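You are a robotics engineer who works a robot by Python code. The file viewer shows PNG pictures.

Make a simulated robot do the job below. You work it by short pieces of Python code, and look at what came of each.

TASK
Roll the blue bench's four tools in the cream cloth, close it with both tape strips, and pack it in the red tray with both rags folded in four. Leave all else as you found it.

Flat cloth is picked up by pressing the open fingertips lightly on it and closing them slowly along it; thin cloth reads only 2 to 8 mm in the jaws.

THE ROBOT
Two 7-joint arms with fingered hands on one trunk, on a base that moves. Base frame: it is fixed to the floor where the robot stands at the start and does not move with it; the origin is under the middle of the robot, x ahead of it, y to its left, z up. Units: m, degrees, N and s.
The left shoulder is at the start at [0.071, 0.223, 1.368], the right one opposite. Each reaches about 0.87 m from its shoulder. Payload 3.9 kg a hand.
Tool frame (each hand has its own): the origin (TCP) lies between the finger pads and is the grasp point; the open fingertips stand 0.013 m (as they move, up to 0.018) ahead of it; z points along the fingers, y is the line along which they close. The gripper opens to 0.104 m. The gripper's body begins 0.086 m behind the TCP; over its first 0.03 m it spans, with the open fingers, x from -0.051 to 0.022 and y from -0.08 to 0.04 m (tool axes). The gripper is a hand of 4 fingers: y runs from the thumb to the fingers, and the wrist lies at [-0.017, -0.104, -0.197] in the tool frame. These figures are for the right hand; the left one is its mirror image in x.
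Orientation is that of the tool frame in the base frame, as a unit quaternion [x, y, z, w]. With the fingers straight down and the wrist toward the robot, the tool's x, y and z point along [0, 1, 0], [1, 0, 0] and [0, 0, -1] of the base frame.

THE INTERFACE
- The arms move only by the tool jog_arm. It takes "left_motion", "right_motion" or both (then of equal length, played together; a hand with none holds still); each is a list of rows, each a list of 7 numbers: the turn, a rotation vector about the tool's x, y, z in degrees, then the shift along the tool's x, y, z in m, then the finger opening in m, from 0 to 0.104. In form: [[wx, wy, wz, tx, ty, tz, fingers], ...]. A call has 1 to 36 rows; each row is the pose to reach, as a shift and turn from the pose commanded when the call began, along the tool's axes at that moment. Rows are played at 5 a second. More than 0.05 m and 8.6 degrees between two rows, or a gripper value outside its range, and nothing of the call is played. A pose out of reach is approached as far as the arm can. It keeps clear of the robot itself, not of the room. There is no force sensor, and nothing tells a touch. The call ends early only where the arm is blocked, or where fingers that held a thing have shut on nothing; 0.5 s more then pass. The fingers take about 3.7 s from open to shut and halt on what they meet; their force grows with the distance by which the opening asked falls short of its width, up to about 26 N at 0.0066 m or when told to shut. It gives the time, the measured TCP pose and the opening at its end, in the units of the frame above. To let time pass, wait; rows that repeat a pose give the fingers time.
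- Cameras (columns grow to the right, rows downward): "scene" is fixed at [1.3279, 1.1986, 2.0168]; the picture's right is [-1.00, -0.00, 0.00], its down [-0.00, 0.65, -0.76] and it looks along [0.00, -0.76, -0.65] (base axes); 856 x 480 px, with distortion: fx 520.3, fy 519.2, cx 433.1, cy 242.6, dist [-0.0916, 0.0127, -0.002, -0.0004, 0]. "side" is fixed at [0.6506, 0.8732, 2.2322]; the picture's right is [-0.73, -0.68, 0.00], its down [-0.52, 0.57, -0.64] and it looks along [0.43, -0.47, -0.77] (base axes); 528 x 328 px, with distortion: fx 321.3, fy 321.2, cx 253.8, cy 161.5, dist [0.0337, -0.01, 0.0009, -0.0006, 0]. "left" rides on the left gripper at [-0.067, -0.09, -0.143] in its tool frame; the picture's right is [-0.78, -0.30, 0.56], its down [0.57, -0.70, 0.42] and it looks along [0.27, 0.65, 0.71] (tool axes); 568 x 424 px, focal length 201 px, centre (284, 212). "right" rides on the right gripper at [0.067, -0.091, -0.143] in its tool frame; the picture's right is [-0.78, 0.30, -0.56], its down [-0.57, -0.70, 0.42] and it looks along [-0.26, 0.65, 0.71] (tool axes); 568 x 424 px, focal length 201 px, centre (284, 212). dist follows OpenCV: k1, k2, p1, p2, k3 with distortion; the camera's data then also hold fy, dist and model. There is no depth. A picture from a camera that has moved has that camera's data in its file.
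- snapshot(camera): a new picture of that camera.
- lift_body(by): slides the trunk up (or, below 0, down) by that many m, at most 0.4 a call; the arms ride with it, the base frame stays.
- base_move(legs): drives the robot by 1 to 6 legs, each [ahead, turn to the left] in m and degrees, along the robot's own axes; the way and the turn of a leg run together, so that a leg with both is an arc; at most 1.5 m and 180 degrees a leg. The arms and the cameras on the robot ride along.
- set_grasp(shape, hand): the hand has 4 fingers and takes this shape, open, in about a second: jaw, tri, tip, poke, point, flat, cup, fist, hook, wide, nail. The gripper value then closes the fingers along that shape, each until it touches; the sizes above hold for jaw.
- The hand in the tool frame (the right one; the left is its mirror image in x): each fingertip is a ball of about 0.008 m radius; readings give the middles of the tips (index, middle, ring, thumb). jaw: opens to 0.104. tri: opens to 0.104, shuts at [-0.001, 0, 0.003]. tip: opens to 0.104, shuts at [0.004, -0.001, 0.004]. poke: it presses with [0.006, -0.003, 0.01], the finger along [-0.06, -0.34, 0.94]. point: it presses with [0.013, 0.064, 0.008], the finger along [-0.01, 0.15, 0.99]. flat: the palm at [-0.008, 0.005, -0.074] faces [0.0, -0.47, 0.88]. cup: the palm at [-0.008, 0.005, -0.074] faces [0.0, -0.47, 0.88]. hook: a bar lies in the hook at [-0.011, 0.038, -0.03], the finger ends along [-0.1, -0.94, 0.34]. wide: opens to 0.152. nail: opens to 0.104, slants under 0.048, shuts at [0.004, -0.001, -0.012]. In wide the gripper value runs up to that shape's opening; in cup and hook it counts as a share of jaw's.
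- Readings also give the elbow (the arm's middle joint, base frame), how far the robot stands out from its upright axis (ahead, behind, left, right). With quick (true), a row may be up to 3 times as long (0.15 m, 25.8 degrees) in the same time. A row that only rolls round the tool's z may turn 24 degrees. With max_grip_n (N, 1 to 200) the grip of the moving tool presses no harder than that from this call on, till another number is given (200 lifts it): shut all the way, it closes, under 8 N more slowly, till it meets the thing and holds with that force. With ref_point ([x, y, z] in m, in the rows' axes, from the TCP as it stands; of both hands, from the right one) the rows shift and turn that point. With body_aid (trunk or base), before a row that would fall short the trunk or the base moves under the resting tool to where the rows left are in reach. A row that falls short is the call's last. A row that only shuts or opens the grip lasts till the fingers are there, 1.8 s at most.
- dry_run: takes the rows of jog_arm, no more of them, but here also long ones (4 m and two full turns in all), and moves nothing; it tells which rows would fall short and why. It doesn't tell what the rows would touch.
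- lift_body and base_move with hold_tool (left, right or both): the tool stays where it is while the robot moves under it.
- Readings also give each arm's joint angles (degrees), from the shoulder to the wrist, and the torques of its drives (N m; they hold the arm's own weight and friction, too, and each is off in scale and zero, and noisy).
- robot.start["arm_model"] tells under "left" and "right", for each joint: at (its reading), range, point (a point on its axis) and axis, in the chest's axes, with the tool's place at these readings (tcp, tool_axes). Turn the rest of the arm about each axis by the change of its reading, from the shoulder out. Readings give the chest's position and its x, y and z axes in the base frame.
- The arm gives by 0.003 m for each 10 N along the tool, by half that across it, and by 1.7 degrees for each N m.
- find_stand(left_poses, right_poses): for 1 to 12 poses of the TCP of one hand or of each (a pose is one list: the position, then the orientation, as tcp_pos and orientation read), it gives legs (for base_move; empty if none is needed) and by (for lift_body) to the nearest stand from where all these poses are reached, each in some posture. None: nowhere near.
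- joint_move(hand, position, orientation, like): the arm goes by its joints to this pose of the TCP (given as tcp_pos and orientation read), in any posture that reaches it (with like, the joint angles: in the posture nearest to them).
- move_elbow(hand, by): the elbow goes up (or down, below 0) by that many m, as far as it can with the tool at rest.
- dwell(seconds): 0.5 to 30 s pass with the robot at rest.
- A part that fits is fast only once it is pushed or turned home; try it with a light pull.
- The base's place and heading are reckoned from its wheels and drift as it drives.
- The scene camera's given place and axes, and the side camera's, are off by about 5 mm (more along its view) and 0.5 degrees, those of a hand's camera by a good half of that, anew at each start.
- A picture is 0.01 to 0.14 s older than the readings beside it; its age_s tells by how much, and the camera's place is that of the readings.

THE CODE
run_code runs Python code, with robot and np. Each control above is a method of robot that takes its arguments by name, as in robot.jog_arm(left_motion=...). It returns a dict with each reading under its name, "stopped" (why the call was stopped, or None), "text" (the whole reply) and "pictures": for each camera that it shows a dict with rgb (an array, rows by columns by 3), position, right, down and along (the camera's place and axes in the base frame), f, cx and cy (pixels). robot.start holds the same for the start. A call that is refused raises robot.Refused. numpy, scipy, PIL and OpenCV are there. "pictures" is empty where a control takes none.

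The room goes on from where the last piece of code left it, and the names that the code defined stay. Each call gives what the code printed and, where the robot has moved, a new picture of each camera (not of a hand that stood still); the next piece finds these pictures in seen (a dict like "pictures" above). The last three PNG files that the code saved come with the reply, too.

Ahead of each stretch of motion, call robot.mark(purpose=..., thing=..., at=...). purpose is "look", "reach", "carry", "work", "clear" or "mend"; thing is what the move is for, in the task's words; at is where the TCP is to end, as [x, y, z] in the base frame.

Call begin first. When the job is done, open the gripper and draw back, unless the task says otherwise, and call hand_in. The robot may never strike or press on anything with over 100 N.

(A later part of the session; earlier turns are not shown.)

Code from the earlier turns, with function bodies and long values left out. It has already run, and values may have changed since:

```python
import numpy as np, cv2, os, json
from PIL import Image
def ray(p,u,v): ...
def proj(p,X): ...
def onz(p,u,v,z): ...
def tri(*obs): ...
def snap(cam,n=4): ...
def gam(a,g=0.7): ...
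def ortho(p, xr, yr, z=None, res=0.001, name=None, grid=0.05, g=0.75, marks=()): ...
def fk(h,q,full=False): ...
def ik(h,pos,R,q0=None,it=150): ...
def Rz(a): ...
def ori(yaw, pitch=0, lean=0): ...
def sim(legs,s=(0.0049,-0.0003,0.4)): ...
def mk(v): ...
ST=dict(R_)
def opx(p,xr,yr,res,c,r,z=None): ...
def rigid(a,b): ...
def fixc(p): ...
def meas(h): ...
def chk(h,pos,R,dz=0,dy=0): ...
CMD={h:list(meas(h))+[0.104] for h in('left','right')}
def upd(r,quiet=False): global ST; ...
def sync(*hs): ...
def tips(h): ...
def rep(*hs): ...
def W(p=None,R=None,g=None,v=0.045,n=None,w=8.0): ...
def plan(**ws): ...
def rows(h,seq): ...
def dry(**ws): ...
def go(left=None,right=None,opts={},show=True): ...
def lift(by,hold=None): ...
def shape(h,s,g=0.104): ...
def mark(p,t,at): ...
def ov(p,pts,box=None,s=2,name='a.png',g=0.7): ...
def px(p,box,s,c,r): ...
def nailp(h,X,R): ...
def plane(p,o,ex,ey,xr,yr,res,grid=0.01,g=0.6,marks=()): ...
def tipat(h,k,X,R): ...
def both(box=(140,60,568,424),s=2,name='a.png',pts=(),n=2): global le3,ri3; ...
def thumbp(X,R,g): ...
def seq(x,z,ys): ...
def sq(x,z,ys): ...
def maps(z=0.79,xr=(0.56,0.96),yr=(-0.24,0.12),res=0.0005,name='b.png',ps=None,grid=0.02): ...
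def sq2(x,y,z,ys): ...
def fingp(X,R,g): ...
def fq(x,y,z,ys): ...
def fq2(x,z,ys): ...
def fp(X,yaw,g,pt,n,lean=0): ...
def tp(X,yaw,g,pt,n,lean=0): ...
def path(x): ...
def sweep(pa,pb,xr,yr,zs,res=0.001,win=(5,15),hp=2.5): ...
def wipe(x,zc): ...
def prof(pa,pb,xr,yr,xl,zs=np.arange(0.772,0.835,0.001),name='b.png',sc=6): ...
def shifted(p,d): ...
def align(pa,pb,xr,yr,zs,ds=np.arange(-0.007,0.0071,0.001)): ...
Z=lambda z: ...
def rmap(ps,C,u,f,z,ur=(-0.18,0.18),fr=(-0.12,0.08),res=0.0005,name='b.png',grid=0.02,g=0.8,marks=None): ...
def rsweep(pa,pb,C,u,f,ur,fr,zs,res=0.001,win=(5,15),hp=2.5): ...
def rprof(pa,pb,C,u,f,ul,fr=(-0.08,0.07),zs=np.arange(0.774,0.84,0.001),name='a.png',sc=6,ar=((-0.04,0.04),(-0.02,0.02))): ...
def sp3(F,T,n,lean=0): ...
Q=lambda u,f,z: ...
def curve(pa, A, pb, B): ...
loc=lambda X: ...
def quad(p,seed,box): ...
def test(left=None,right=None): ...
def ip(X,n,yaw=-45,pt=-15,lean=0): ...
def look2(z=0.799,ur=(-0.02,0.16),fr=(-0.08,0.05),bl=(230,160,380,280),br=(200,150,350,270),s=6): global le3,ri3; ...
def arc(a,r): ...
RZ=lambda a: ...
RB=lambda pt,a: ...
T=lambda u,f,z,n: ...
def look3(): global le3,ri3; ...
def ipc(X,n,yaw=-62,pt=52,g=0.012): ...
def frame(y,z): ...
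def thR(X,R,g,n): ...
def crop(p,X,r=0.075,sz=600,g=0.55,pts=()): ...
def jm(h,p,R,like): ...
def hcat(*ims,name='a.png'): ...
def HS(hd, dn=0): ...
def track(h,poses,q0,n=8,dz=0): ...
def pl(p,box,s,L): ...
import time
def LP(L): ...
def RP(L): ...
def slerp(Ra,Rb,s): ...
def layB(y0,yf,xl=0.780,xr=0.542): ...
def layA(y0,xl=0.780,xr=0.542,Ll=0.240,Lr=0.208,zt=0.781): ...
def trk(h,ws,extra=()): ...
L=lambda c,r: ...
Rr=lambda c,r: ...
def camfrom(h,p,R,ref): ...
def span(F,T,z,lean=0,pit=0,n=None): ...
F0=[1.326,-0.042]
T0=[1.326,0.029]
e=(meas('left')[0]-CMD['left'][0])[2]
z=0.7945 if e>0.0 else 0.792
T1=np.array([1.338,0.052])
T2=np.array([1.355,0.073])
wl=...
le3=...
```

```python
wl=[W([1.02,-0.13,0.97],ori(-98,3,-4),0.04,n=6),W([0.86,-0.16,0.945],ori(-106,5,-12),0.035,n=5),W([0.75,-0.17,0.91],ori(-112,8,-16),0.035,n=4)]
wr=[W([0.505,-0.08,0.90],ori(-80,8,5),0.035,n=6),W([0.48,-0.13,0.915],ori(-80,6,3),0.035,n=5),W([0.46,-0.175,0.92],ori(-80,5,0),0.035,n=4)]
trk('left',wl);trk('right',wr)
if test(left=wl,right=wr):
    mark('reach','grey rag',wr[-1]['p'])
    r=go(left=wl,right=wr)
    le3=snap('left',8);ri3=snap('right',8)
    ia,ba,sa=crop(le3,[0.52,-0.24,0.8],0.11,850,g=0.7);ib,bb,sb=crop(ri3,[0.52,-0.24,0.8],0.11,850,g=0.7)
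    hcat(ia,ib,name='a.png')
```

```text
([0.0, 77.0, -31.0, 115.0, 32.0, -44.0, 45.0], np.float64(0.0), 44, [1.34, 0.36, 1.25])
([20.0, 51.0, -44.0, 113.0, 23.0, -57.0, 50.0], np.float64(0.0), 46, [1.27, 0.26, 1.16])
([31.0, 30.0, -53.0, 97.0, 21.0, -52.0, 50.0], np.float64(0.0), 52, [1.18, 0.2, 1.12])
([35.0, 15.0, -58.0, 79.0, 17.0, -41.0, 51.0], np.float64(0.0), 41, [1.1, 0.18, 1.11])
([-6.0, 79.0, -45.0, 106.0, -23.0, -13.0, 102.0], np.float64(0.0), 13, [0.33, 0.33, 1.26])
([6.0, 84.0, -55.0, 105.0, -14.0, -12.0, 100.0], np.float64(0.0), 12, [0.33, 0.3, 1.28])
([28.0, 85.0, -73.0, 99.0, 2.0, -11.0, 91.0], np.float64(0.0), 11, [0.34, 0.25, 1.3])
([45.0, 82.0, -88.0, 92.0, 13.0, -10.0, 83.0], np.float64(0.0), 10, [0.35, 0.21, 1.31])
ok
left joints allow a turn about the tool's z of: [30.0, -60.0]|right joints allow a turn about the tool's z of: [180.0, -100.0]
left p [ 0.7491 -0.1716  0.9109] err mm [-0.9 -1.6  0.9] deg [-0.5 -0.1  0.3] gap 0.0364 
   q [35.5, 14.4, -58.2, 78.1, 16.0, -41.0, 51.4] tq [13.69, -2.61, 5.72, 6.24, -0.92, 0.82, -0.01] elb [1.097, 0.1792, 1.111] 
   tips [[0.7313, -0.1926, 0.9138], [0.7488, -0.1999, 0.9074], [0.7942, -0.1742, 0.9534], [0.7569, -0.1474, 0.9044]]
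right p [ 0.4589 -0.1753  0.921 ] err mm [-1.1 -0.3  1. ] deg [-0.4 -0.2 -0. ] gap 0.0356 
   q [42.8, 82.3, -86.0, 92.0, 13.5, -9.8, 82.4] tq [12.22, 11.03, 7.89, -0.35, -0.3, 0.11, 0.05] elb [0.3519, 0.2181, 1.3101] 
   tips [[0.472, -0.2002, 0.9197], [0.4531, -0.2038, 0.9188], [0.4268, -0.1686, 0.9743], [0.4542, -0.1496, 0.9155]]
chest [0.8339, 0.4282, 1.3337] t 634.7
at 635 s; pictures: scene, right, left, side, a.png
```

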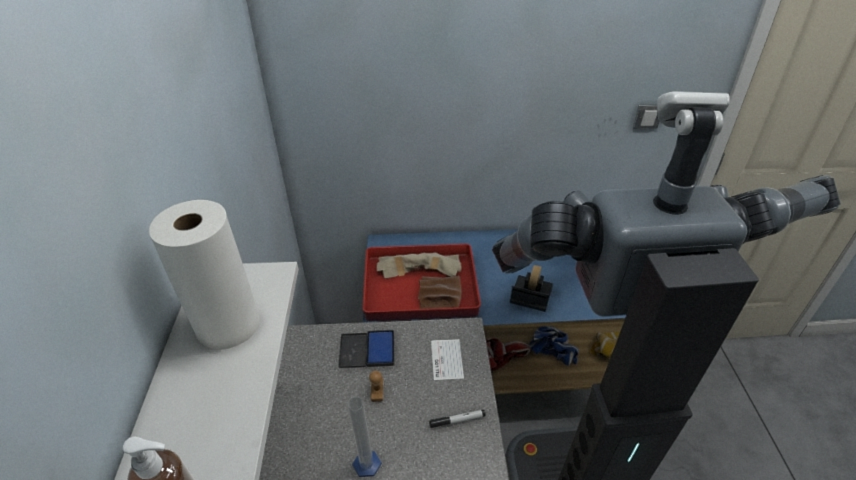

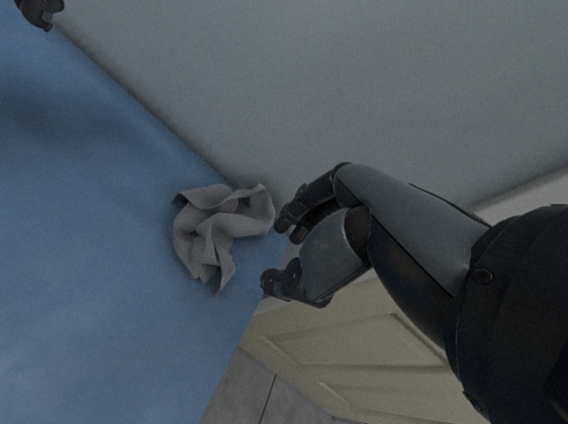

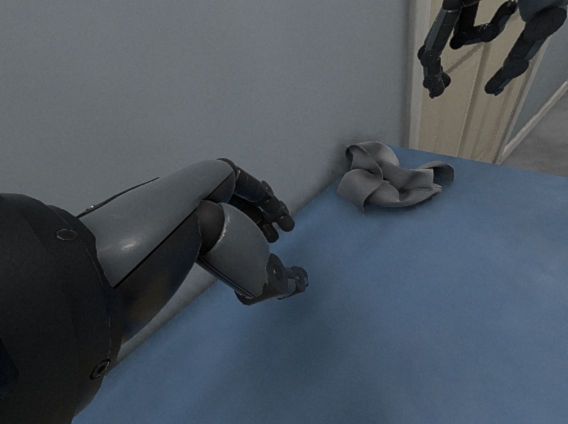

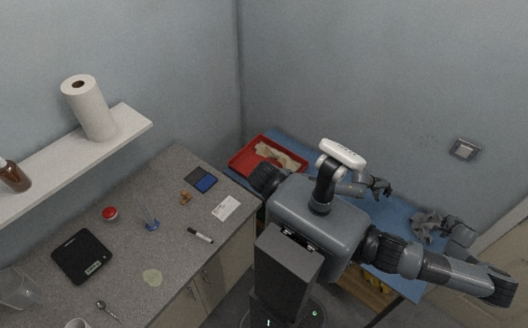

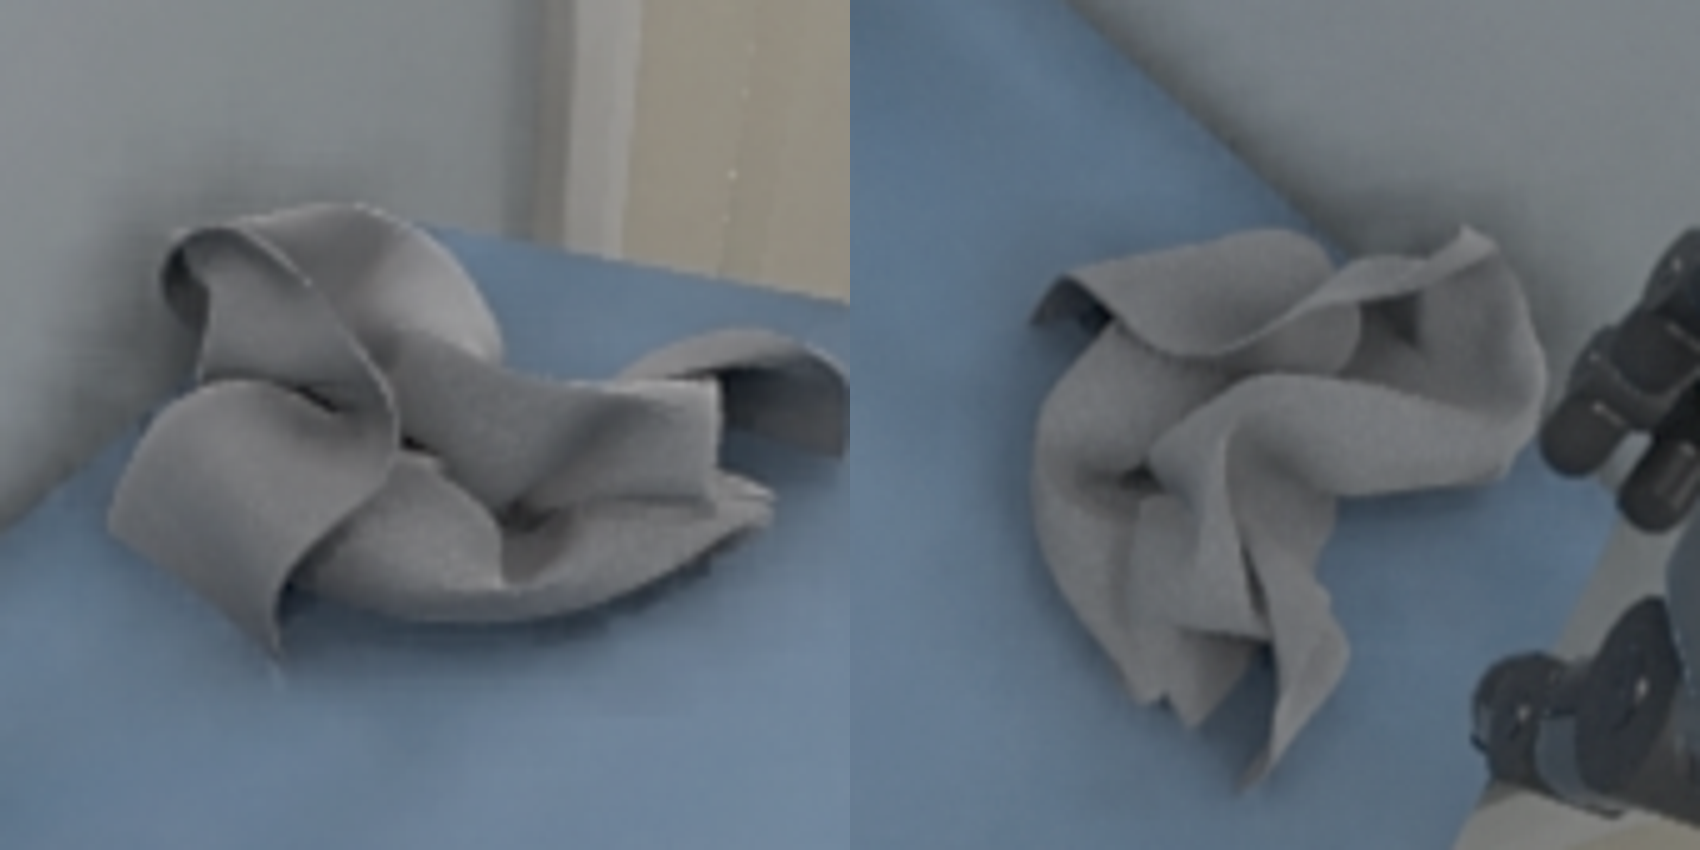

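```python
L=lambda c,r:px(le3,ba,sa,c,r);Rr=lambda c,r:px(ri3,bb,sb,c-850,r)
print('A',tri(L(280,660),Rr(1032,322)));print('D',tri(L(843,457),Rr(1240,797)))
print('A edge')
for o in curve(le3,[L(*p)[1:] for p in[(272,620),(290,570),(340,520),(395,450),(380,380),(310,290),(240,232)]],ri3,np.array([Rr(*p)[1:] for p in[(1032,322),(1045,290),(1070,275),(1110,310),(1160,350),(1220,355),(1290,315),(1360,295),(1430,280),(1480,255)]])): print(o)
print('A other',tri(L(108,520),Rr(1230,238)))
print('D upper edge')
for o in curve(le3,[L(*p)[1:] for p in[(845,400),(820,365),(770,365),(720,372),(660,380)]],ri3,np.array([Rr(*p)[1:] for p in[(1240,797),(1268,760),(1278,700),(1275,640),(1250,560),(1228,490),(1228,430)]])): print(o)
print('D lower edge',[onz(*Rr(*p),0.781).round(3) for p in[(1300,730),(1345,660),(1330,600),(1320,570)]],onz(*L(722,430),0.781))
print('C',tri(L(775,495),Rr(1195,725)),tri(L(770,520),Rr(1150,703)),tri(L(718,382),Rr(1268,640)))
Image.fromarray(np.hstack([ortho(p,(0.42,0.64),(-0.35,-0.12),z=0.80,res=0.0003,grid=0.02) for p in(le3,ri3)])).save('a.png')
```

```text
A (array([ 0.5939, -0.2299,  0.7783]), [0.002, 0.002])
D (array([ 0.4608, -0.1669,  0.7737]), [0.0026, 0.0026])
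A edge
(array([ 0.5937, -0.2324,  0.7944]), 0.0)
(array([ 0.563 , -0.2544,  0.7743]), 0.0002)
(array([ 0.5576, -0.2401,  0.7966]), 0.0002)
(array([ 0.5485, -0.2295,  0.8187]), 0.0)
(array([ 0.5407, -0.2392,  0.8319]), 0.0001)
(array([ 0.5266, -0.2706,  0.8409]), 0.0)
(array([ 0.5144, -0.3042,  0.8436]), 0.0001)
A other (array([ 0.5808, -0.304 ,  0.7808]), [0.0036, 0.0036])
D upper edge
(array([ 0.4658, -0.1698,  0.7961]), 0.0002)
(array([ 0.4734, -0.1735,  0.8108]), 0.0001)
(array([ 0.4815, -0.1803,  0.8143]), 0.0001)
(array([ 0.49  , -0.1864,  0.816 ]), 0.0002)
(array([ 0.5038, -0.1924,  0.8216]), 0.0001)
D lower edge [array([ 0.46 , -0.184,  0.781]), array([ 0.461, -0.209,  0.781]), array([ 0.475, -0.22 ,  0.781]), array([ 0.483, -0.225,  0.781])] [ 0.4704 -0.1932  0.781 ]
C (array([ 0.4824, -0.1718,  0.7761]), [0.0016, 0.0016]) (array([ 0.4952, -0.1669,  0.7808]), [0.0012, 0.0012]) (array([ 0.4844, -0.1875,  0.8073]), [0.0021, 0.0021])
at 635 s; pictures: a.png
```

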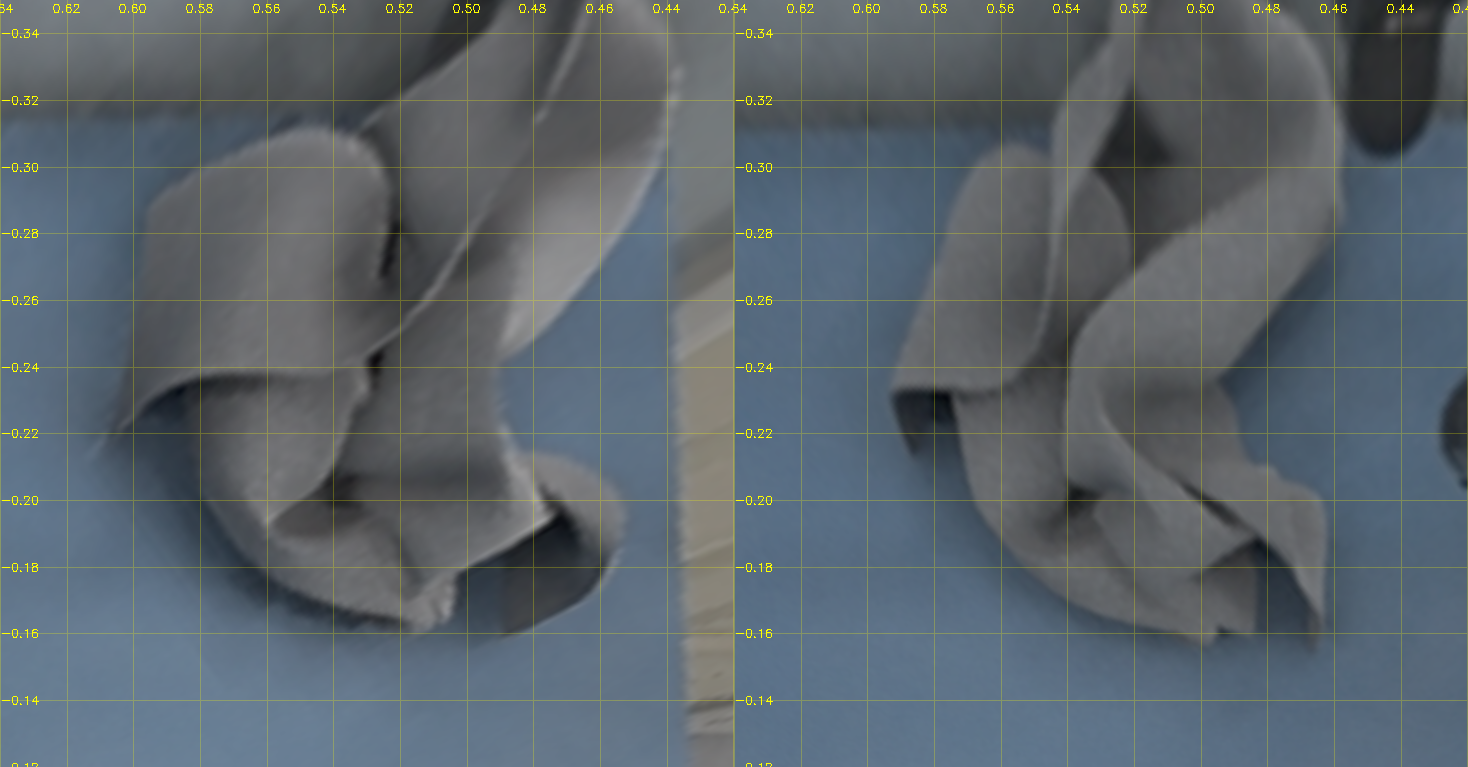

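```python
RD_=HS(-82,46)
wr=[W([0.455,-0.15,0.88],slerp(CMD['right'][1],RD_,0.55),0.03,n=7),thR([0.474,-0.145,0.82],RD_,0.025,6),thR([0.474,-0.152,0.802],RD_,0.025,2)]
trk('right',wr)
test(right=wr)
```

```text
([43.0, 82.0, -86.0, 92.0, 14.0, -10.0, 82.0], np.float64(0.0), 10, [0.35, 0.22, 1.31])
([-1.0, 60.0, -38.0, 92.0, -19.0, -35.0, 127.0], np.float64(0.0), 13, [0.38, 0.32, 1.17])
([-2.0, 33.0, -28.0, 78.0, -34.0, -50.0, 157.0], np.float64(0.0), 37, [0.47, 0.33, 1.08])
([-0.0, 32.0, -29.0, 72.0, -36.0, -48.0, 160.0], np.float64(0.0), 48, [0.48, 0.31, 1.08])
ok
at 635 s; pictures: scene, side
```

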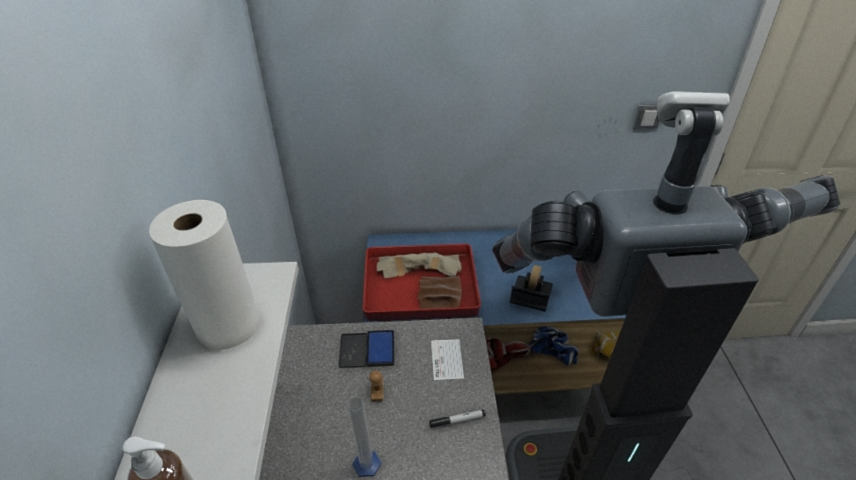

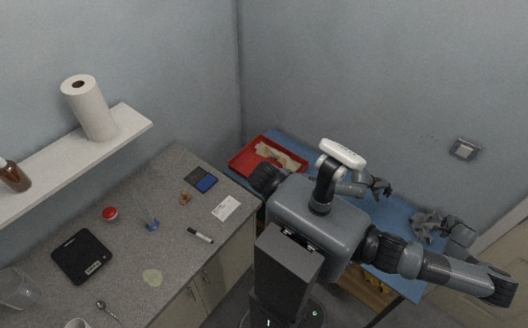

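```python
mark('reach','grey rag',wr[-1]['p'])
r=go(right=wr)
le3=snap('left',6);ri3=snap('right',6)
ia,ba,sa=crop(le3,[0.475,-0.175,0.8],0.06,850,g=0.6,pts=tips('right'));ib,bb,sb=crop(ri3,[0.475,-0.175,0.8],0.06,850,g=0.6,pts=tips('right'))
hcat(ia,ib,name='a.png')
for R in[ori(-80,15,-50),ori(-70,15,-55),ori(-90,15,-50)]:
    print(track('right',[meas('right'),(np.array([0.56,-0.16,0.98]),slerp(RD_,R,0.5)),(np.array([0.68,-0.15,1.15]),R)],ST['right_joint angles'])[1:])
```

```text
right joints allow a turn about the tool's z of: [170.0, -30.0]
right p [ 0.4534 -0.1538  0.8055] err mm [-0.  -1.   1.3] deg [-0.1  0.  -0.1] gap 0.0252 
   q [-0.9, 29.2, -25.6, 71.6, -38.4, -46.6, 157.5] tq [9.09, 5.8, 4.01, 5.69, -1.06, -0.14, 0.01] elb [0.4861, 0.3191, 1.0742] 
   tips [[0.4353, -0.1654, 0.8087], [0.4316, -0.1519, 0.7951], [0.4522, -0.0938, 0.8234], [0.4747, -0.1526, 0.803]]
chest [0.8342, 0.4282, 1.3333] t 638.1
[([8.0, 43.0, -40.0, 106.0, -29.0, -76.0, 91.0], np.float64(0.0), 51, [0.44, 0.28, 1.11]), ([37.0, 45.0, -54.0, 122.0, -11.0, -99.0, 28.0], np.float64(0.0), 79, [0.46, 0.15, 1.18])]
[([6.0, 45.0, -41.0, 105.0, -34.0, -72.0, 92.0], np.float64(0.0), 51, [0.43, 0.28, 1.12]), ([34.0, 51.0, -55.0, 126.0, -13.0, -89.0, 23.0], np.float64(0.0), 75, [0.43, 0.17, 1.19])]
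[([10.0, 40.0, -39.0, 104.0, -26.0, -82.0, 90.0], np.float64(0.0), 52, [0.45, 0.27, 1.11]), ([40.0, 38.0, -55.0, 115.0, -13.0, -108.0, 30.0], np.float64(0.0), 86, [0.49, 0.14, 1.17])]
at 638 s; pictures: scene, right, side, a.png
```

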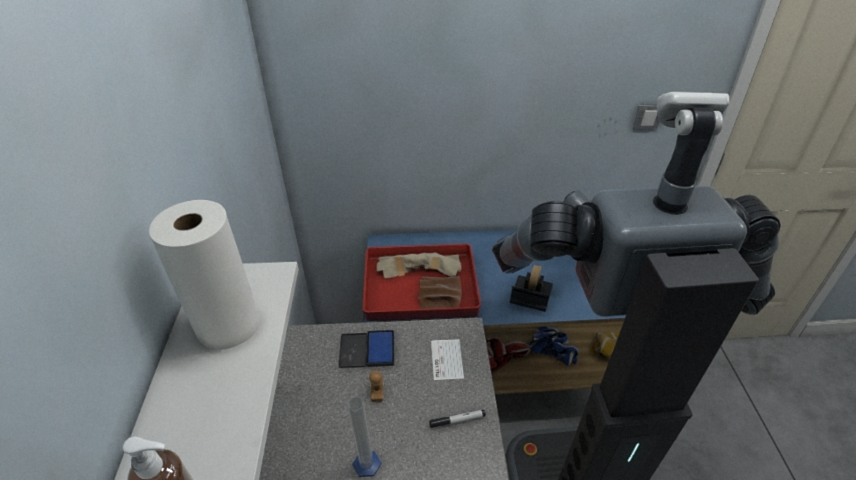

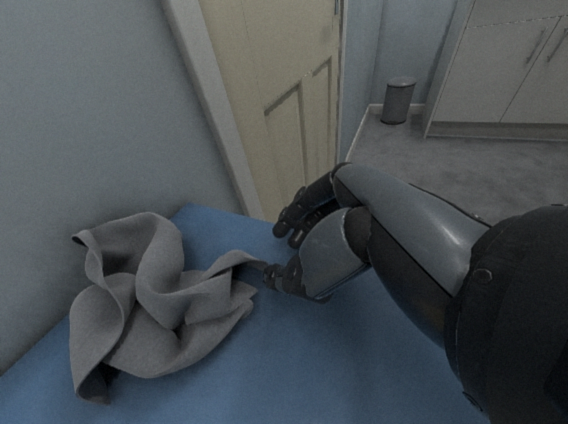

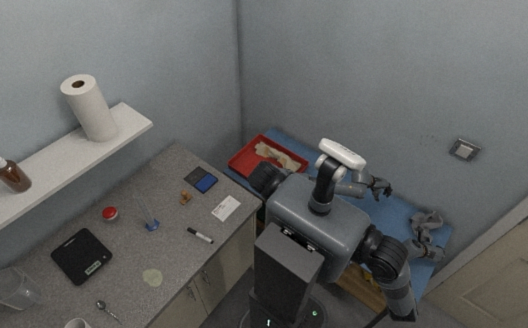

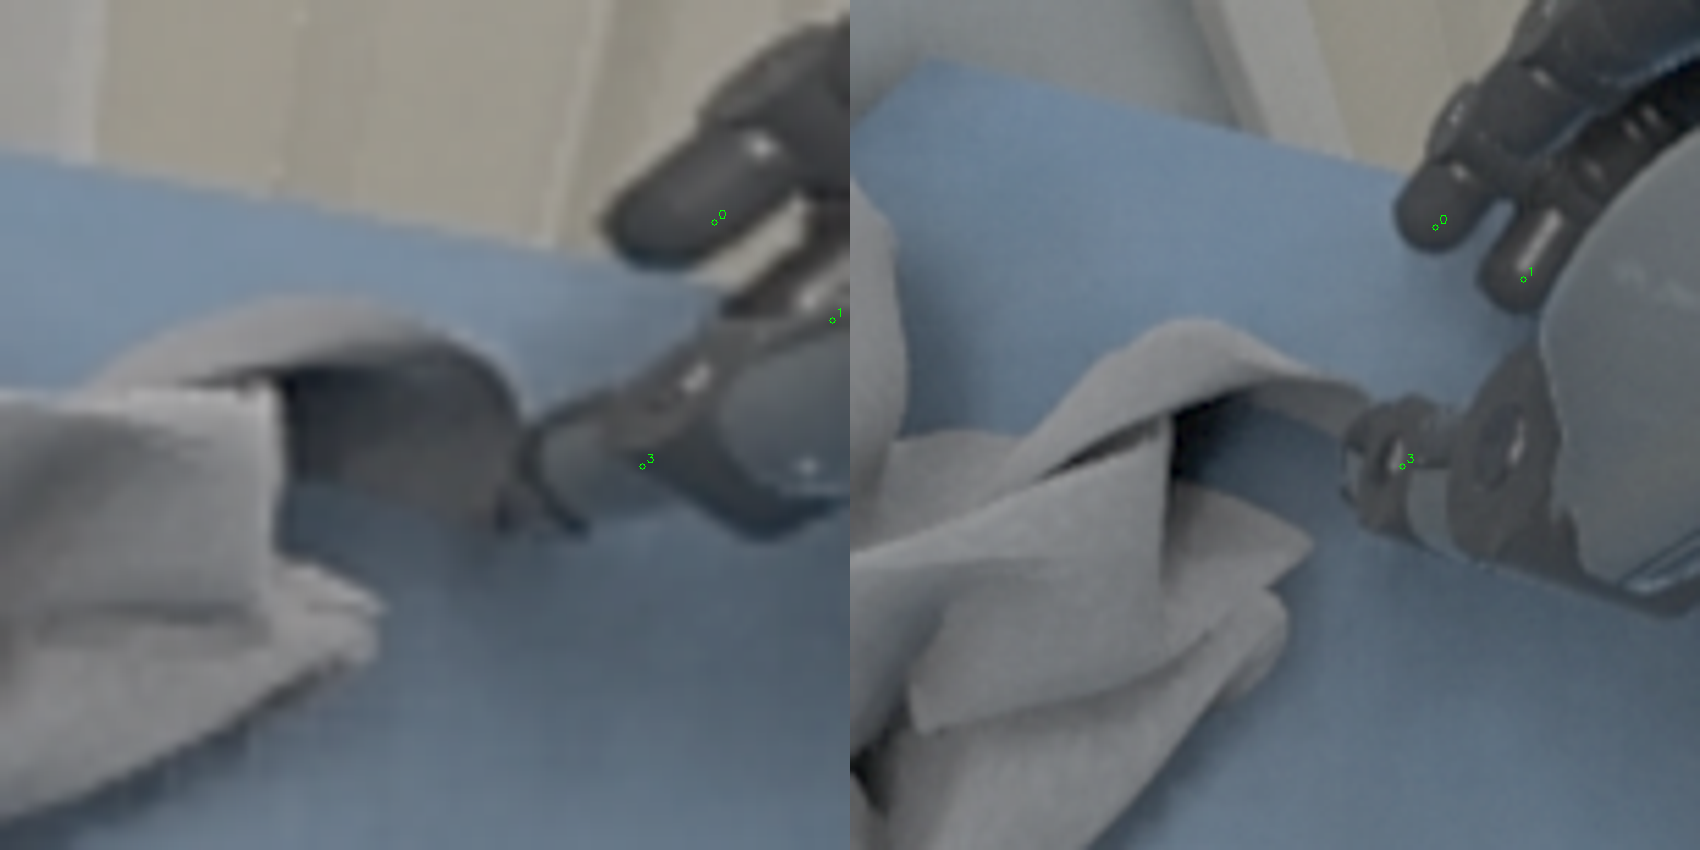

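```python
Rr=lambda c,r:px(ri3,bb,sb,c-850,r);L=lambda c,r:px(le3,ba,sa,c,r)
print([onz(*Rr(*p),0.779).round(3) for p in[(1250,402),(1340,440),(1312,543)]],onz(*L(505,532),0.779),onz(*L(385,607),0.779))
for o in curve(ri3,[Rr(*p)[1:] for p in[(1365,392),(1300,378),(1240,385),(1180,408)]],le3,np.array([L(*p)[1:] for p in[(510,530),(520,440),(505,385),(450,345),(380,355),(280,370),(180,385)]])): print(o)
```

```text
[array([ 0.464, -0.195,  0.779]), array([ 0.465, -0.175,  0.779]), array([ 0.483, -0.17 ,  0.779])] [ 0.4657 -0.1679  0.779 ] [ 0.4851 -0.1718  0.779 ]
(array([ 0.4589, -0.1712,  0.7884]), 0.0001)
(array([ 0.4687, -0.1736,  0.8065]), 0.0001)
(array([ 0.4759, -0.1783,  0.8128]), 0.0)
(array([ 0.4833, -0.1835,  0.8147]), 0.0001)
at 638 s; pictures: none, as the robot has not moved
```

```python
wr=[thR([0.4755,-0.165,0.7965],RD_,0.025,2),thR([0.475,-0.178,0.7955],RD_,0.025,2),thR([0.474,-0.178,0.7955],RD_,0.012,3)]
w=thR([0.472,-0.178,0.7955],RD_,0.0,3)
mark('reach','grey rag',w['p'])
r=go(right=wr+[w,W(n=2)],opts=dict(max_grip_n=20))
le3=snap('left',4);ri3=snap('right',4)
ia,ba,sa=crop(le3,[0.475,-0.175,0.8],0.06,850,g=0.6,pts=tips('right'));ib,bb,sb=crop(ri3,[0.475,-0.175,0.8],0.06,850,g=0.6,pts=tips('right'))
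hcat(ia,ib,name='a.png')
```

```text
right joints allow a turn about the tool's z of: [160.0, -30.0]
right p [ 0.4631 -0.1781  0.7988] err mm [-0.7 -1.1  1.1] deg [-0.1  0.  -0.1] gap 0.0 
   q [4.0, 26.6, -26.2, 65.1, -39.2, -45.7, 158.1] tq [8.82, 5.72, 3.32, 5.83, -0.73, -0.08, -0.1] elb [0.4999, 0.2939, 1.0709] 
   tips [[0.459, -0.1871, 0.8], [0.4595, -0.1741, 0.7875], [0.4619, -0.1181, 0.8167], [0.4722, -0.1807, 0.7965]]
chest [0.834, 0.4283, 1.3333] t 641.0
at 641 s; pictures: scene, right, side, a.png
```

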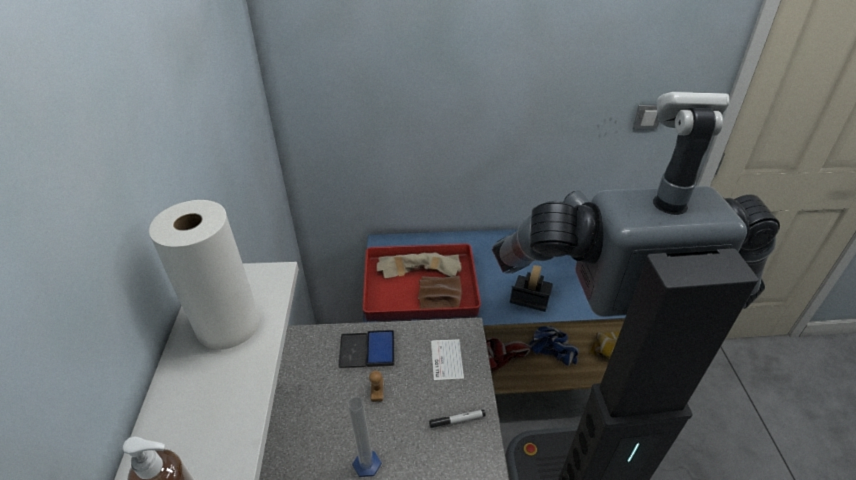

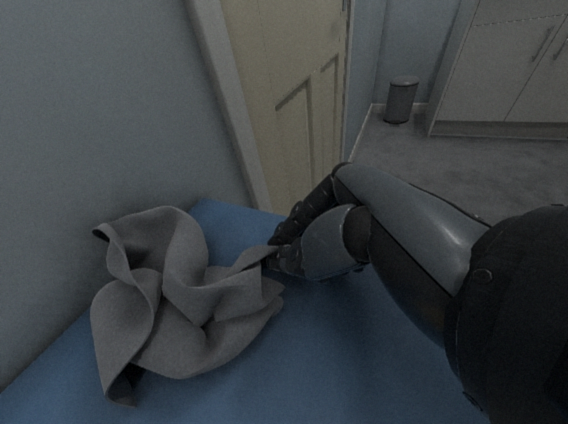

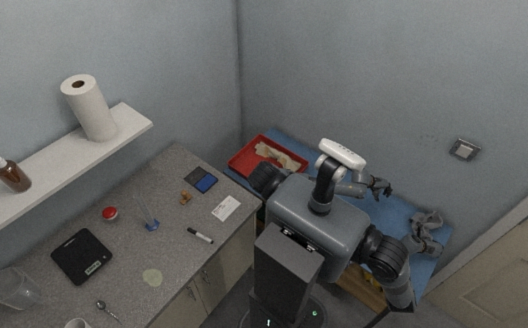

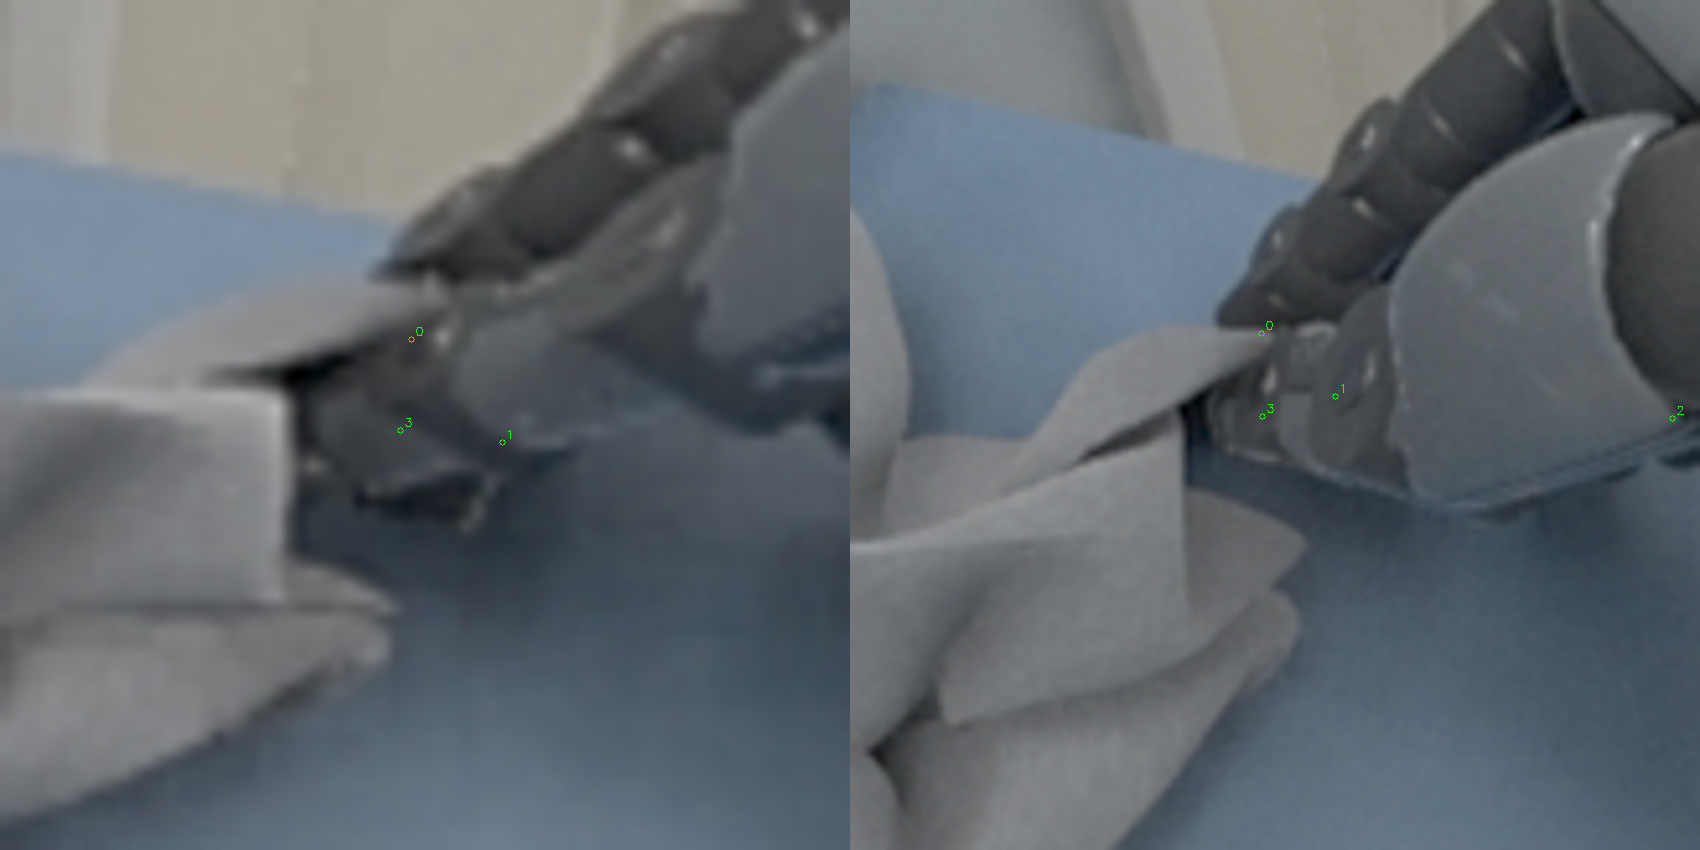

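```python
def HSL(hd,dn=0):
    z=np.array([np.cos(np.radians(hd))*np.cos(np.radians(dn)),np.sin(np.radians(hd))*np.cos(np.radians(dn)),-np.sin(np.radians(dn))])
    y=np.array([-np.sin(np.radians(hd)),np.cos(np.radians(hd)),0]);return np.c_[np.cross(y,z),y,z]
RHr=ori(-80,15,-50)
wr=[W([0.472,-0.185,0.85],slerp(RD_,RHr,0.08),None,n=4),W([0.52,-0.185,0.96],slerp(RD_,RHr,0.4),None,n=6),W([0.60,-0.17,1.08],slerp(RD_,RHr,0.75),None,n=6),W([0.67,-0.155,1.16],RHr,None,n=6)]
Rl0=CMD['left'][1].copy();RT=HSL(-134,12)
wl=[W([0.76,-0.15,0.925],slerp(Rl0,RT,0.15),0.03,n=4),W([0.78,-0.10,0.96],slerp(Rl0,RT,0.5),0.03,n=6),W([0.785,-0.06,1.0],slerp(Rl0,RT,0.8),0.03,n=6),W([0.78,-0.05,1.02],RT,0.03,n=6)]
trk('right',wr);trk('left',wl,[W([0.72,-0.15,1.11],HSL(-134,8)),W([0.73,-0.13,0.94],HSL(-134,22))])
test(left=wl,right=wr)
```

```text
([4.0, 27.0, -26.0, 65.0, -39.0, -46.0, 158.0], np.float64(0.0), 46, [0.5, 0.29, 1.07])
([3.0, 30.0, -27.0, 77.0, -34.0, -53.0, 142.0], np.float64(0.0), 47, [0.48, 0.3, 1.08])
([7.0, 42.0, -35.0, 98.0, -27.0, -70.0, 102.0], np.float64(0.0), 56, [0.44, 0.28, 1.11])
([22.0, 49.0, -45.0, 116.0, -18.0, -86.0, 58.0], np.float64(0.0), 72, [0.42, 0.22, 1.15])
([38.0, 47.0, -53.0, 123.0, -8.0, -98.0, 28.0], np.float64(0.0), 88, [0.45, 0.15, 1.19])
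([36.0, 14.0, -58.0, 78.0, 16.0, -41.0, 51.0], np.float64(0.0), 41, [1.1, 0.18, 1.11])
([24.0, 15.0, -53.0, 87.0, 5.0, -39.0, 61.0], np.float64(0.0), 39, [1.11, 0.23, 1.08])
([-4.0, 4.0, -41.0, 98.0, -23.0, -27.0, 77.0], np.float64(0.0), 27, [1.06, 0.37, 1.04])
([-33.0, -20.0, -37.0, 102.0, -44.0, -8.0, 84.0], np.float64(0.0), 8, [0.93, 0.47, 1.09])
([-18.0, 2.0, -45.0, 98.0, -92.0, -31.0, 169.0], np.float64(0.0), 4, [1.05, 0.44, 1.05])
([-2.0, -17.0, -39.0, 86.0, -82.0, -30.0, 153.0], np.float64(0.0), 30, [0.96, 0.35, 1.06])
([-1.0, -11.0, -39.0, 70.0, -89.0, -32.0, 166.0], np.float64(0.0), 30, [0.99, 0.35, 1.05])
ok
at 641 s; pictures: scene, side
```

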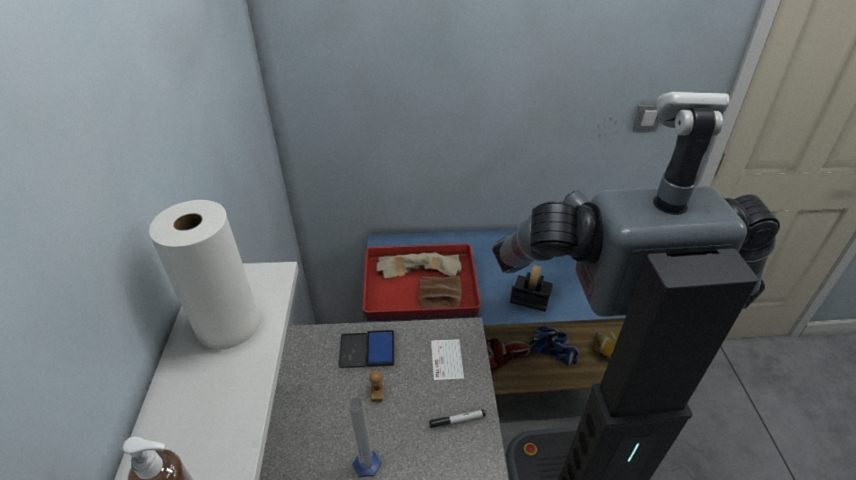

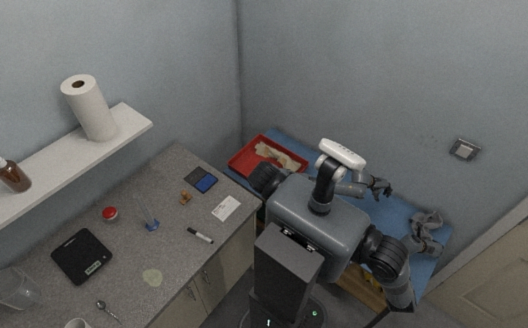

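```python
for hd,dn in[(-112,10),(-120,20),(-120,-5),(-150,10),(-160,20)]:
    RT=HSL(hd,dn)
    ws=[W([0.77,-0.13,0.95],slerp(Rl0,RT,0.3),0.03,n=5),W([0.79,-0.08,1.0],slerp(Rl0,RT,0.7),0.03,n=5),W([0.78,-0.06,1.03],RT,0.03,n=5),W([0.74,-0.15,1.10],RT,n=3),W([0.745,-0.13,0.94],HSL(hd,dn+8),n=4),W([0.80,-0.07,1.07],ori(-95,5,-15),n=12,w=8.5)]
    print(hd,dn);trk('left',ws)
    try: test(left=ws)
    except Exception as e: print(e)
```

```text
-112 10
([36.0, 14.0, -58.0, 78.0, 16.0, -41.0, 51.0], np.float64(0.0), 41, [1.1, 0.18, 1.11])
([8.0, 8.0, -46.0, 92.0, -21.0, -35.0, 76.0], np.float64(0.0), 35, [1.08, 0.31, 1.05])
([-24.0, -13.0, -34.0, 94.0, -100.0, -19.0, 145.0], np.float64(0.0), 12, [0.97, 0.45, 1.07])
([-3.0, 1.0, -58.0, 89.0, -81.0, -69.0, 168.0], np.float64(0.039), 24, [0.98, 0.43, 1.06])
([6.0, -19.0, -44.0, 76.0, -89.0, -61.0, 166.0], np.float64(0.02), 61, [0.95, 0.32, 1.07])
([-4.0, -20.0, -37.0, 64.0, -95.0, -52.0, 168.0], np.float64(0.087), 50, [0.95, 0.37, 1.07])
([5.0, -14.0, -37.0, 115.0, -17.0, -83.0, 30.0], np.float64(0.0), 33, [0.97, 0.32, 1.06])
left hand would fall short: row 16, 17, 18, 19, 20, 21, 22, 23, 24 (row 16: joint 7 at its end (1 is at the shoulder); short by 0.003 m and 4.0 degrees; another posture of the arm reaches the last pose; with body_aid the robot looks for a place from which the rows are in reach)
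-120 20
([36.0, 14.0, -58.0, 78.0, 16.0, -41.0, 51.0], np.float64(0.0), 41, [1.1, 0.18, 1.11])
([12.0, 11.0, -48.0, 94.0, -15.0, -40.0, 74.0], np.float64(0.0), 40, [1.09, 0.29, 1.05])
([-20.0, -10.0, -40.0, 99.0, -65.0, -29.0, 110.0], np.float64(0.0), 29, [0.99, 0.44, 1.06])
([-25.0, -15.0, -45.0, 94.0, -96.0, -41.0, 155.0], np.float64(0.0), 28, [0.96, 0.45, 1.07])
([2.0, -20.0, -43.0, 85.0, -76.0, -55.0, 143.0], np.float64(0.0), 41, [0.94, 0.33, 1.07])
([2.0, -14.0, -43.0, 67.0, -80.0, -53.0, 161.0], np.float64(0.0), 53, [0.97, 0.33, 1.06])
([11.0, -2.0, -41.0, 117.0, -10.0, -85.0, 41.0], np.float64(0.0), 46, [1.03, 0.29, 1.05])
ok
-120 -5
([36.0, 14.0, -58.0, 78.0, 16.0, -41.0, 51.0], np.float64(0.0), 41, [1.1, 0.18, 1.11])
([7.0, 9.0, -44.0, 92.0, -15.0, -28.0, 71.0], np.float64(0.0), 28, [1.09, 0.31, 1.05])
([-14.0, 5.0, -35.0, 112.0, 121.0, 19.0, -56.0], np.float64(0.024), 0, [1.06, 0.42, 1.05])
([-20.0, -8.0, -48.0, 103.0, 70.0, 41.0, 1.0], np.float64(0.0), 12, [0.99, 0.44, 1.06])
([-4.0, -19.0, -40.0, 96.0, 85.0, 40.0, -16.0], np.float64(0.0), 36, [0.95, 0.36, 1.06])
([0.0, -14.0, -41.0, 74.0, 78.0, 48.0, 4.0], np.float64(0.0), 41, [0.97, 0.34, 1.06])
([-2.0, -20.0, -25.0, 122.0, 158.0, 82.0, -169.0], np.float64(0.098), 21, [0.95, 0.35, 1.07])
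left hand would fall short: row 11, 12, 13, 14, 15, 16, 17, 18, 19, 20, 21, 22, 23, 24, 25 (row 11: joint 7 at its end (1 is at the shoulder); short by 0.004 m and 2.0 degrees; another posture of the arm reaches the last pose; with body_aid the robot looks for a place from which the rows are in reach)
-150 10
([36.0, 14.0, -58.0, 78.0, 16.0, -41.0, 51.0], np.float64(0.0), 41, [1.1, 0.18, 1.11])
([17.0, 17.0, -49.0, 95.0, 5.0, -36.0, 64.0], np.float64(0.0), 36, [1.12, 0.26, 1.07])
([-9.0, 7.0, -40.0, 108.0, -9.0, -23.0, 75.0], np.float64(0.0), 23, [1.07, 0.4, 1.04])
([-27.0, -11.0, -39.0, 108.0, -16.0, -10.0, 78.0], np.float64(0.0), 10, [0.98, 0.46, 1.07])
([-7.0, -19.0, -34.0, 98.0, -24.0, -21.0, 88.0], np.float64(0.0), 12, [0.95, 0.37, 1.07])
([-10.0, -20.0, -24.0, 75.0, -55.0, -1.0, 111.0], np.float64(0.003), 1, [0.95, 0.38, 1.06])
([35.0, 30.0, -58.0, 122.0, 12.0, -81.0, 76.0], np.float64(0.0), 16, [1.17, 0.18, 1.13])
left hand would fall short: row 22 (row 22: joint 7 at its end (1 is at the shoulder); short by 0.01 m and 0.0 degrees; another posture of the arm reaches the last pose; with body_aid the robot looks for a place from which the rows are in reach)
-160 20
([36.0, 14.0, -58.0, 78.0, 16.0, -41.0, 51.0], np.float64(0.0), 41, [1.1, 0.18, 1.11])
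([20.0, 19.0, -50.0, 96.0, 10.0, -39.0, 62.0], np.float64(0.0), 39, [1.13, 0.25, 1.08])
([-1.0, 15.0, -42.0, 111.0, 0.0, -33.0, 73.0], np.float64(0.0), 33, [1.12, 0.36, 1.05])
([-15.0, 3.0, -41.0, 114.0, -8.0, -26.0, 79.0], np.float64(0.0), 26, [1.05, 0.42, 1.05])
([5.0, -6.0, -35.0, 104.0, -6.0, -37.0, 81.0], np.float64(0.0), 28, [1.01, 0.32, 1.05])
([-1.0, -7.0, -35.0, 86.0, -12.0, -21.0, 79.0], np.float64(0.0), 21, [1.01, 0.35, 1.05])
([20.0, 12.0, -46.0, 119.0, -0.0, -85.0, 55.0], np.float64(0.0), 29, [1.1, 0.25, 1.07])
ok
at 641 s; pictures: scene, side
```

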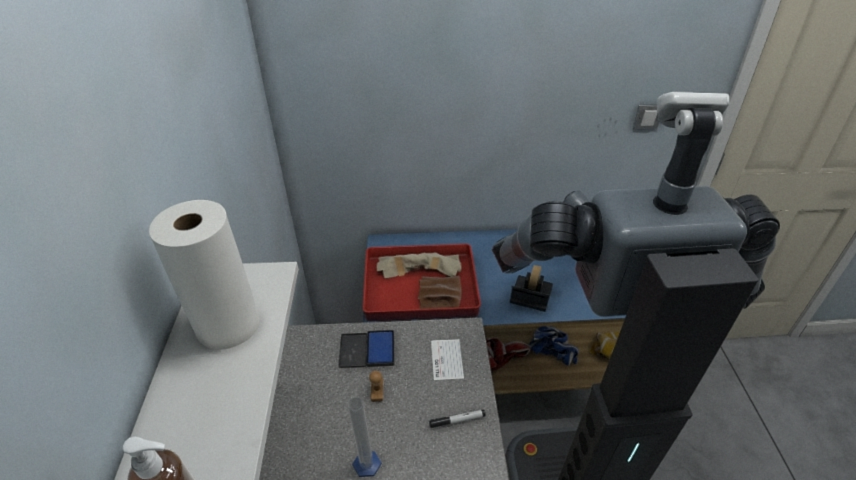

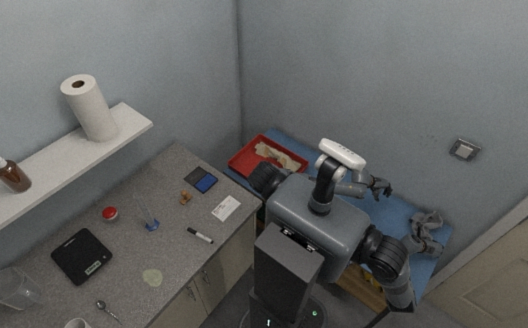

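```python
RT=HSL(-145,28)
wl=[W([0.765,-0.155,0.925],slerp(Rl0,RT,0.15),0.03,n=4),W([0.79,-0.12,0.955],slerp(Rl0,RT,0.5),0.03,n=6),W([0.81,-0.09,0.985],slerp(Rl0,RT,0.8),0.03,n=6),W([0.815,-0.075,1.0],RT,0.03,n=6)]
trk('left',wl)
if test(left=wl,right=wr):
    mark('carry','grey rag',wr[-1]['p'])
    r=go(left=wl,right=wr)
    time.sleep(1.5)
    both((0,0,568,424),1.45,'a.png',n=3)
    sd=snap('side',4);hcat(crop(sd,[0.68,-0.15,0.98],0.25,700)[0],name='b.png')
```

```text
([36.0, 14.0, -58.0, 78.0, 16.0, -41.0, 51.0], np.float64(0.0), 41, [1.1, 0.18, 1.11])
([27.0, 16.0, -54.0, 86.0, 9.0, -41.0, 59.0], np.float64(0.0), 41, [1.11, 0.22, 1.09])
([7.0, 12.0, -44.0, 99.0, -10.0, -38.0, 74.0], np.float64(0.0), 38, [1.1, 0.31, 1.05])
([-10.0, 3.0, -39.0, 106.0, -25.0, -34.0, 86.0], np.float64(0.0), 34, [1.05, 0.4, 1.04])
([-21.0, -7.0, -38.0, 108.0, -36.0, -28.0, 93.0], np.float64(0.0), 28, [1.0, 0.45, 1.06])
ok
left joints allow a turn about the tool's z of: [20.0, -40.0]|right joints allow a turn about the tool's z of: [110.0, -250.0]
left p [ 0.813  -0.0753  1.001 ] err mm [-2.  -0.3  1. ] deg [-0.1  0.1  0.1] gap 0.0313 
   q [-9.3, 10.8, -45.6, 107.0, -44.0, -36.0, 122.1] tq [4.65, -4.45, 1.06, 8.1, -1.11, 0.61, 0.02] elb [1.092, 0.3999, 1.0459] 
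   tips [[0.8203, -0.0986, 1.0076], [0.8275, -0.0931, 0.9901], [0.8598, -0.0345, 1.0], [0.7969, -0.0566, 0.9991]]
right p [ 0.6692 -0.1538  1.1613] err mm [-0.8  1.2  1.3] deg [-0.1 -0.   0. ] gap 0.0 
   q [37.9, 47.3, -53.2, 123.3, -8.4, -98.3, 27.9] tq [13.38, 4.08, 7.39, 3.89, -1.33, 0.12, 0.05] elb [0.449, 0.151, 1.1879] 
   tips [[0.672, -0.1598, 1.1539], [0.6602, -0.1565, 1.1677], [0.6925, -0.1287, 1.2228], [0.6645, -0.1507, 1.1591]]
chest [0.8341, 0.4281, 1.3336] t 646.6
at 650 s; pictures: scene, right, left, side, a.png, b.png
```

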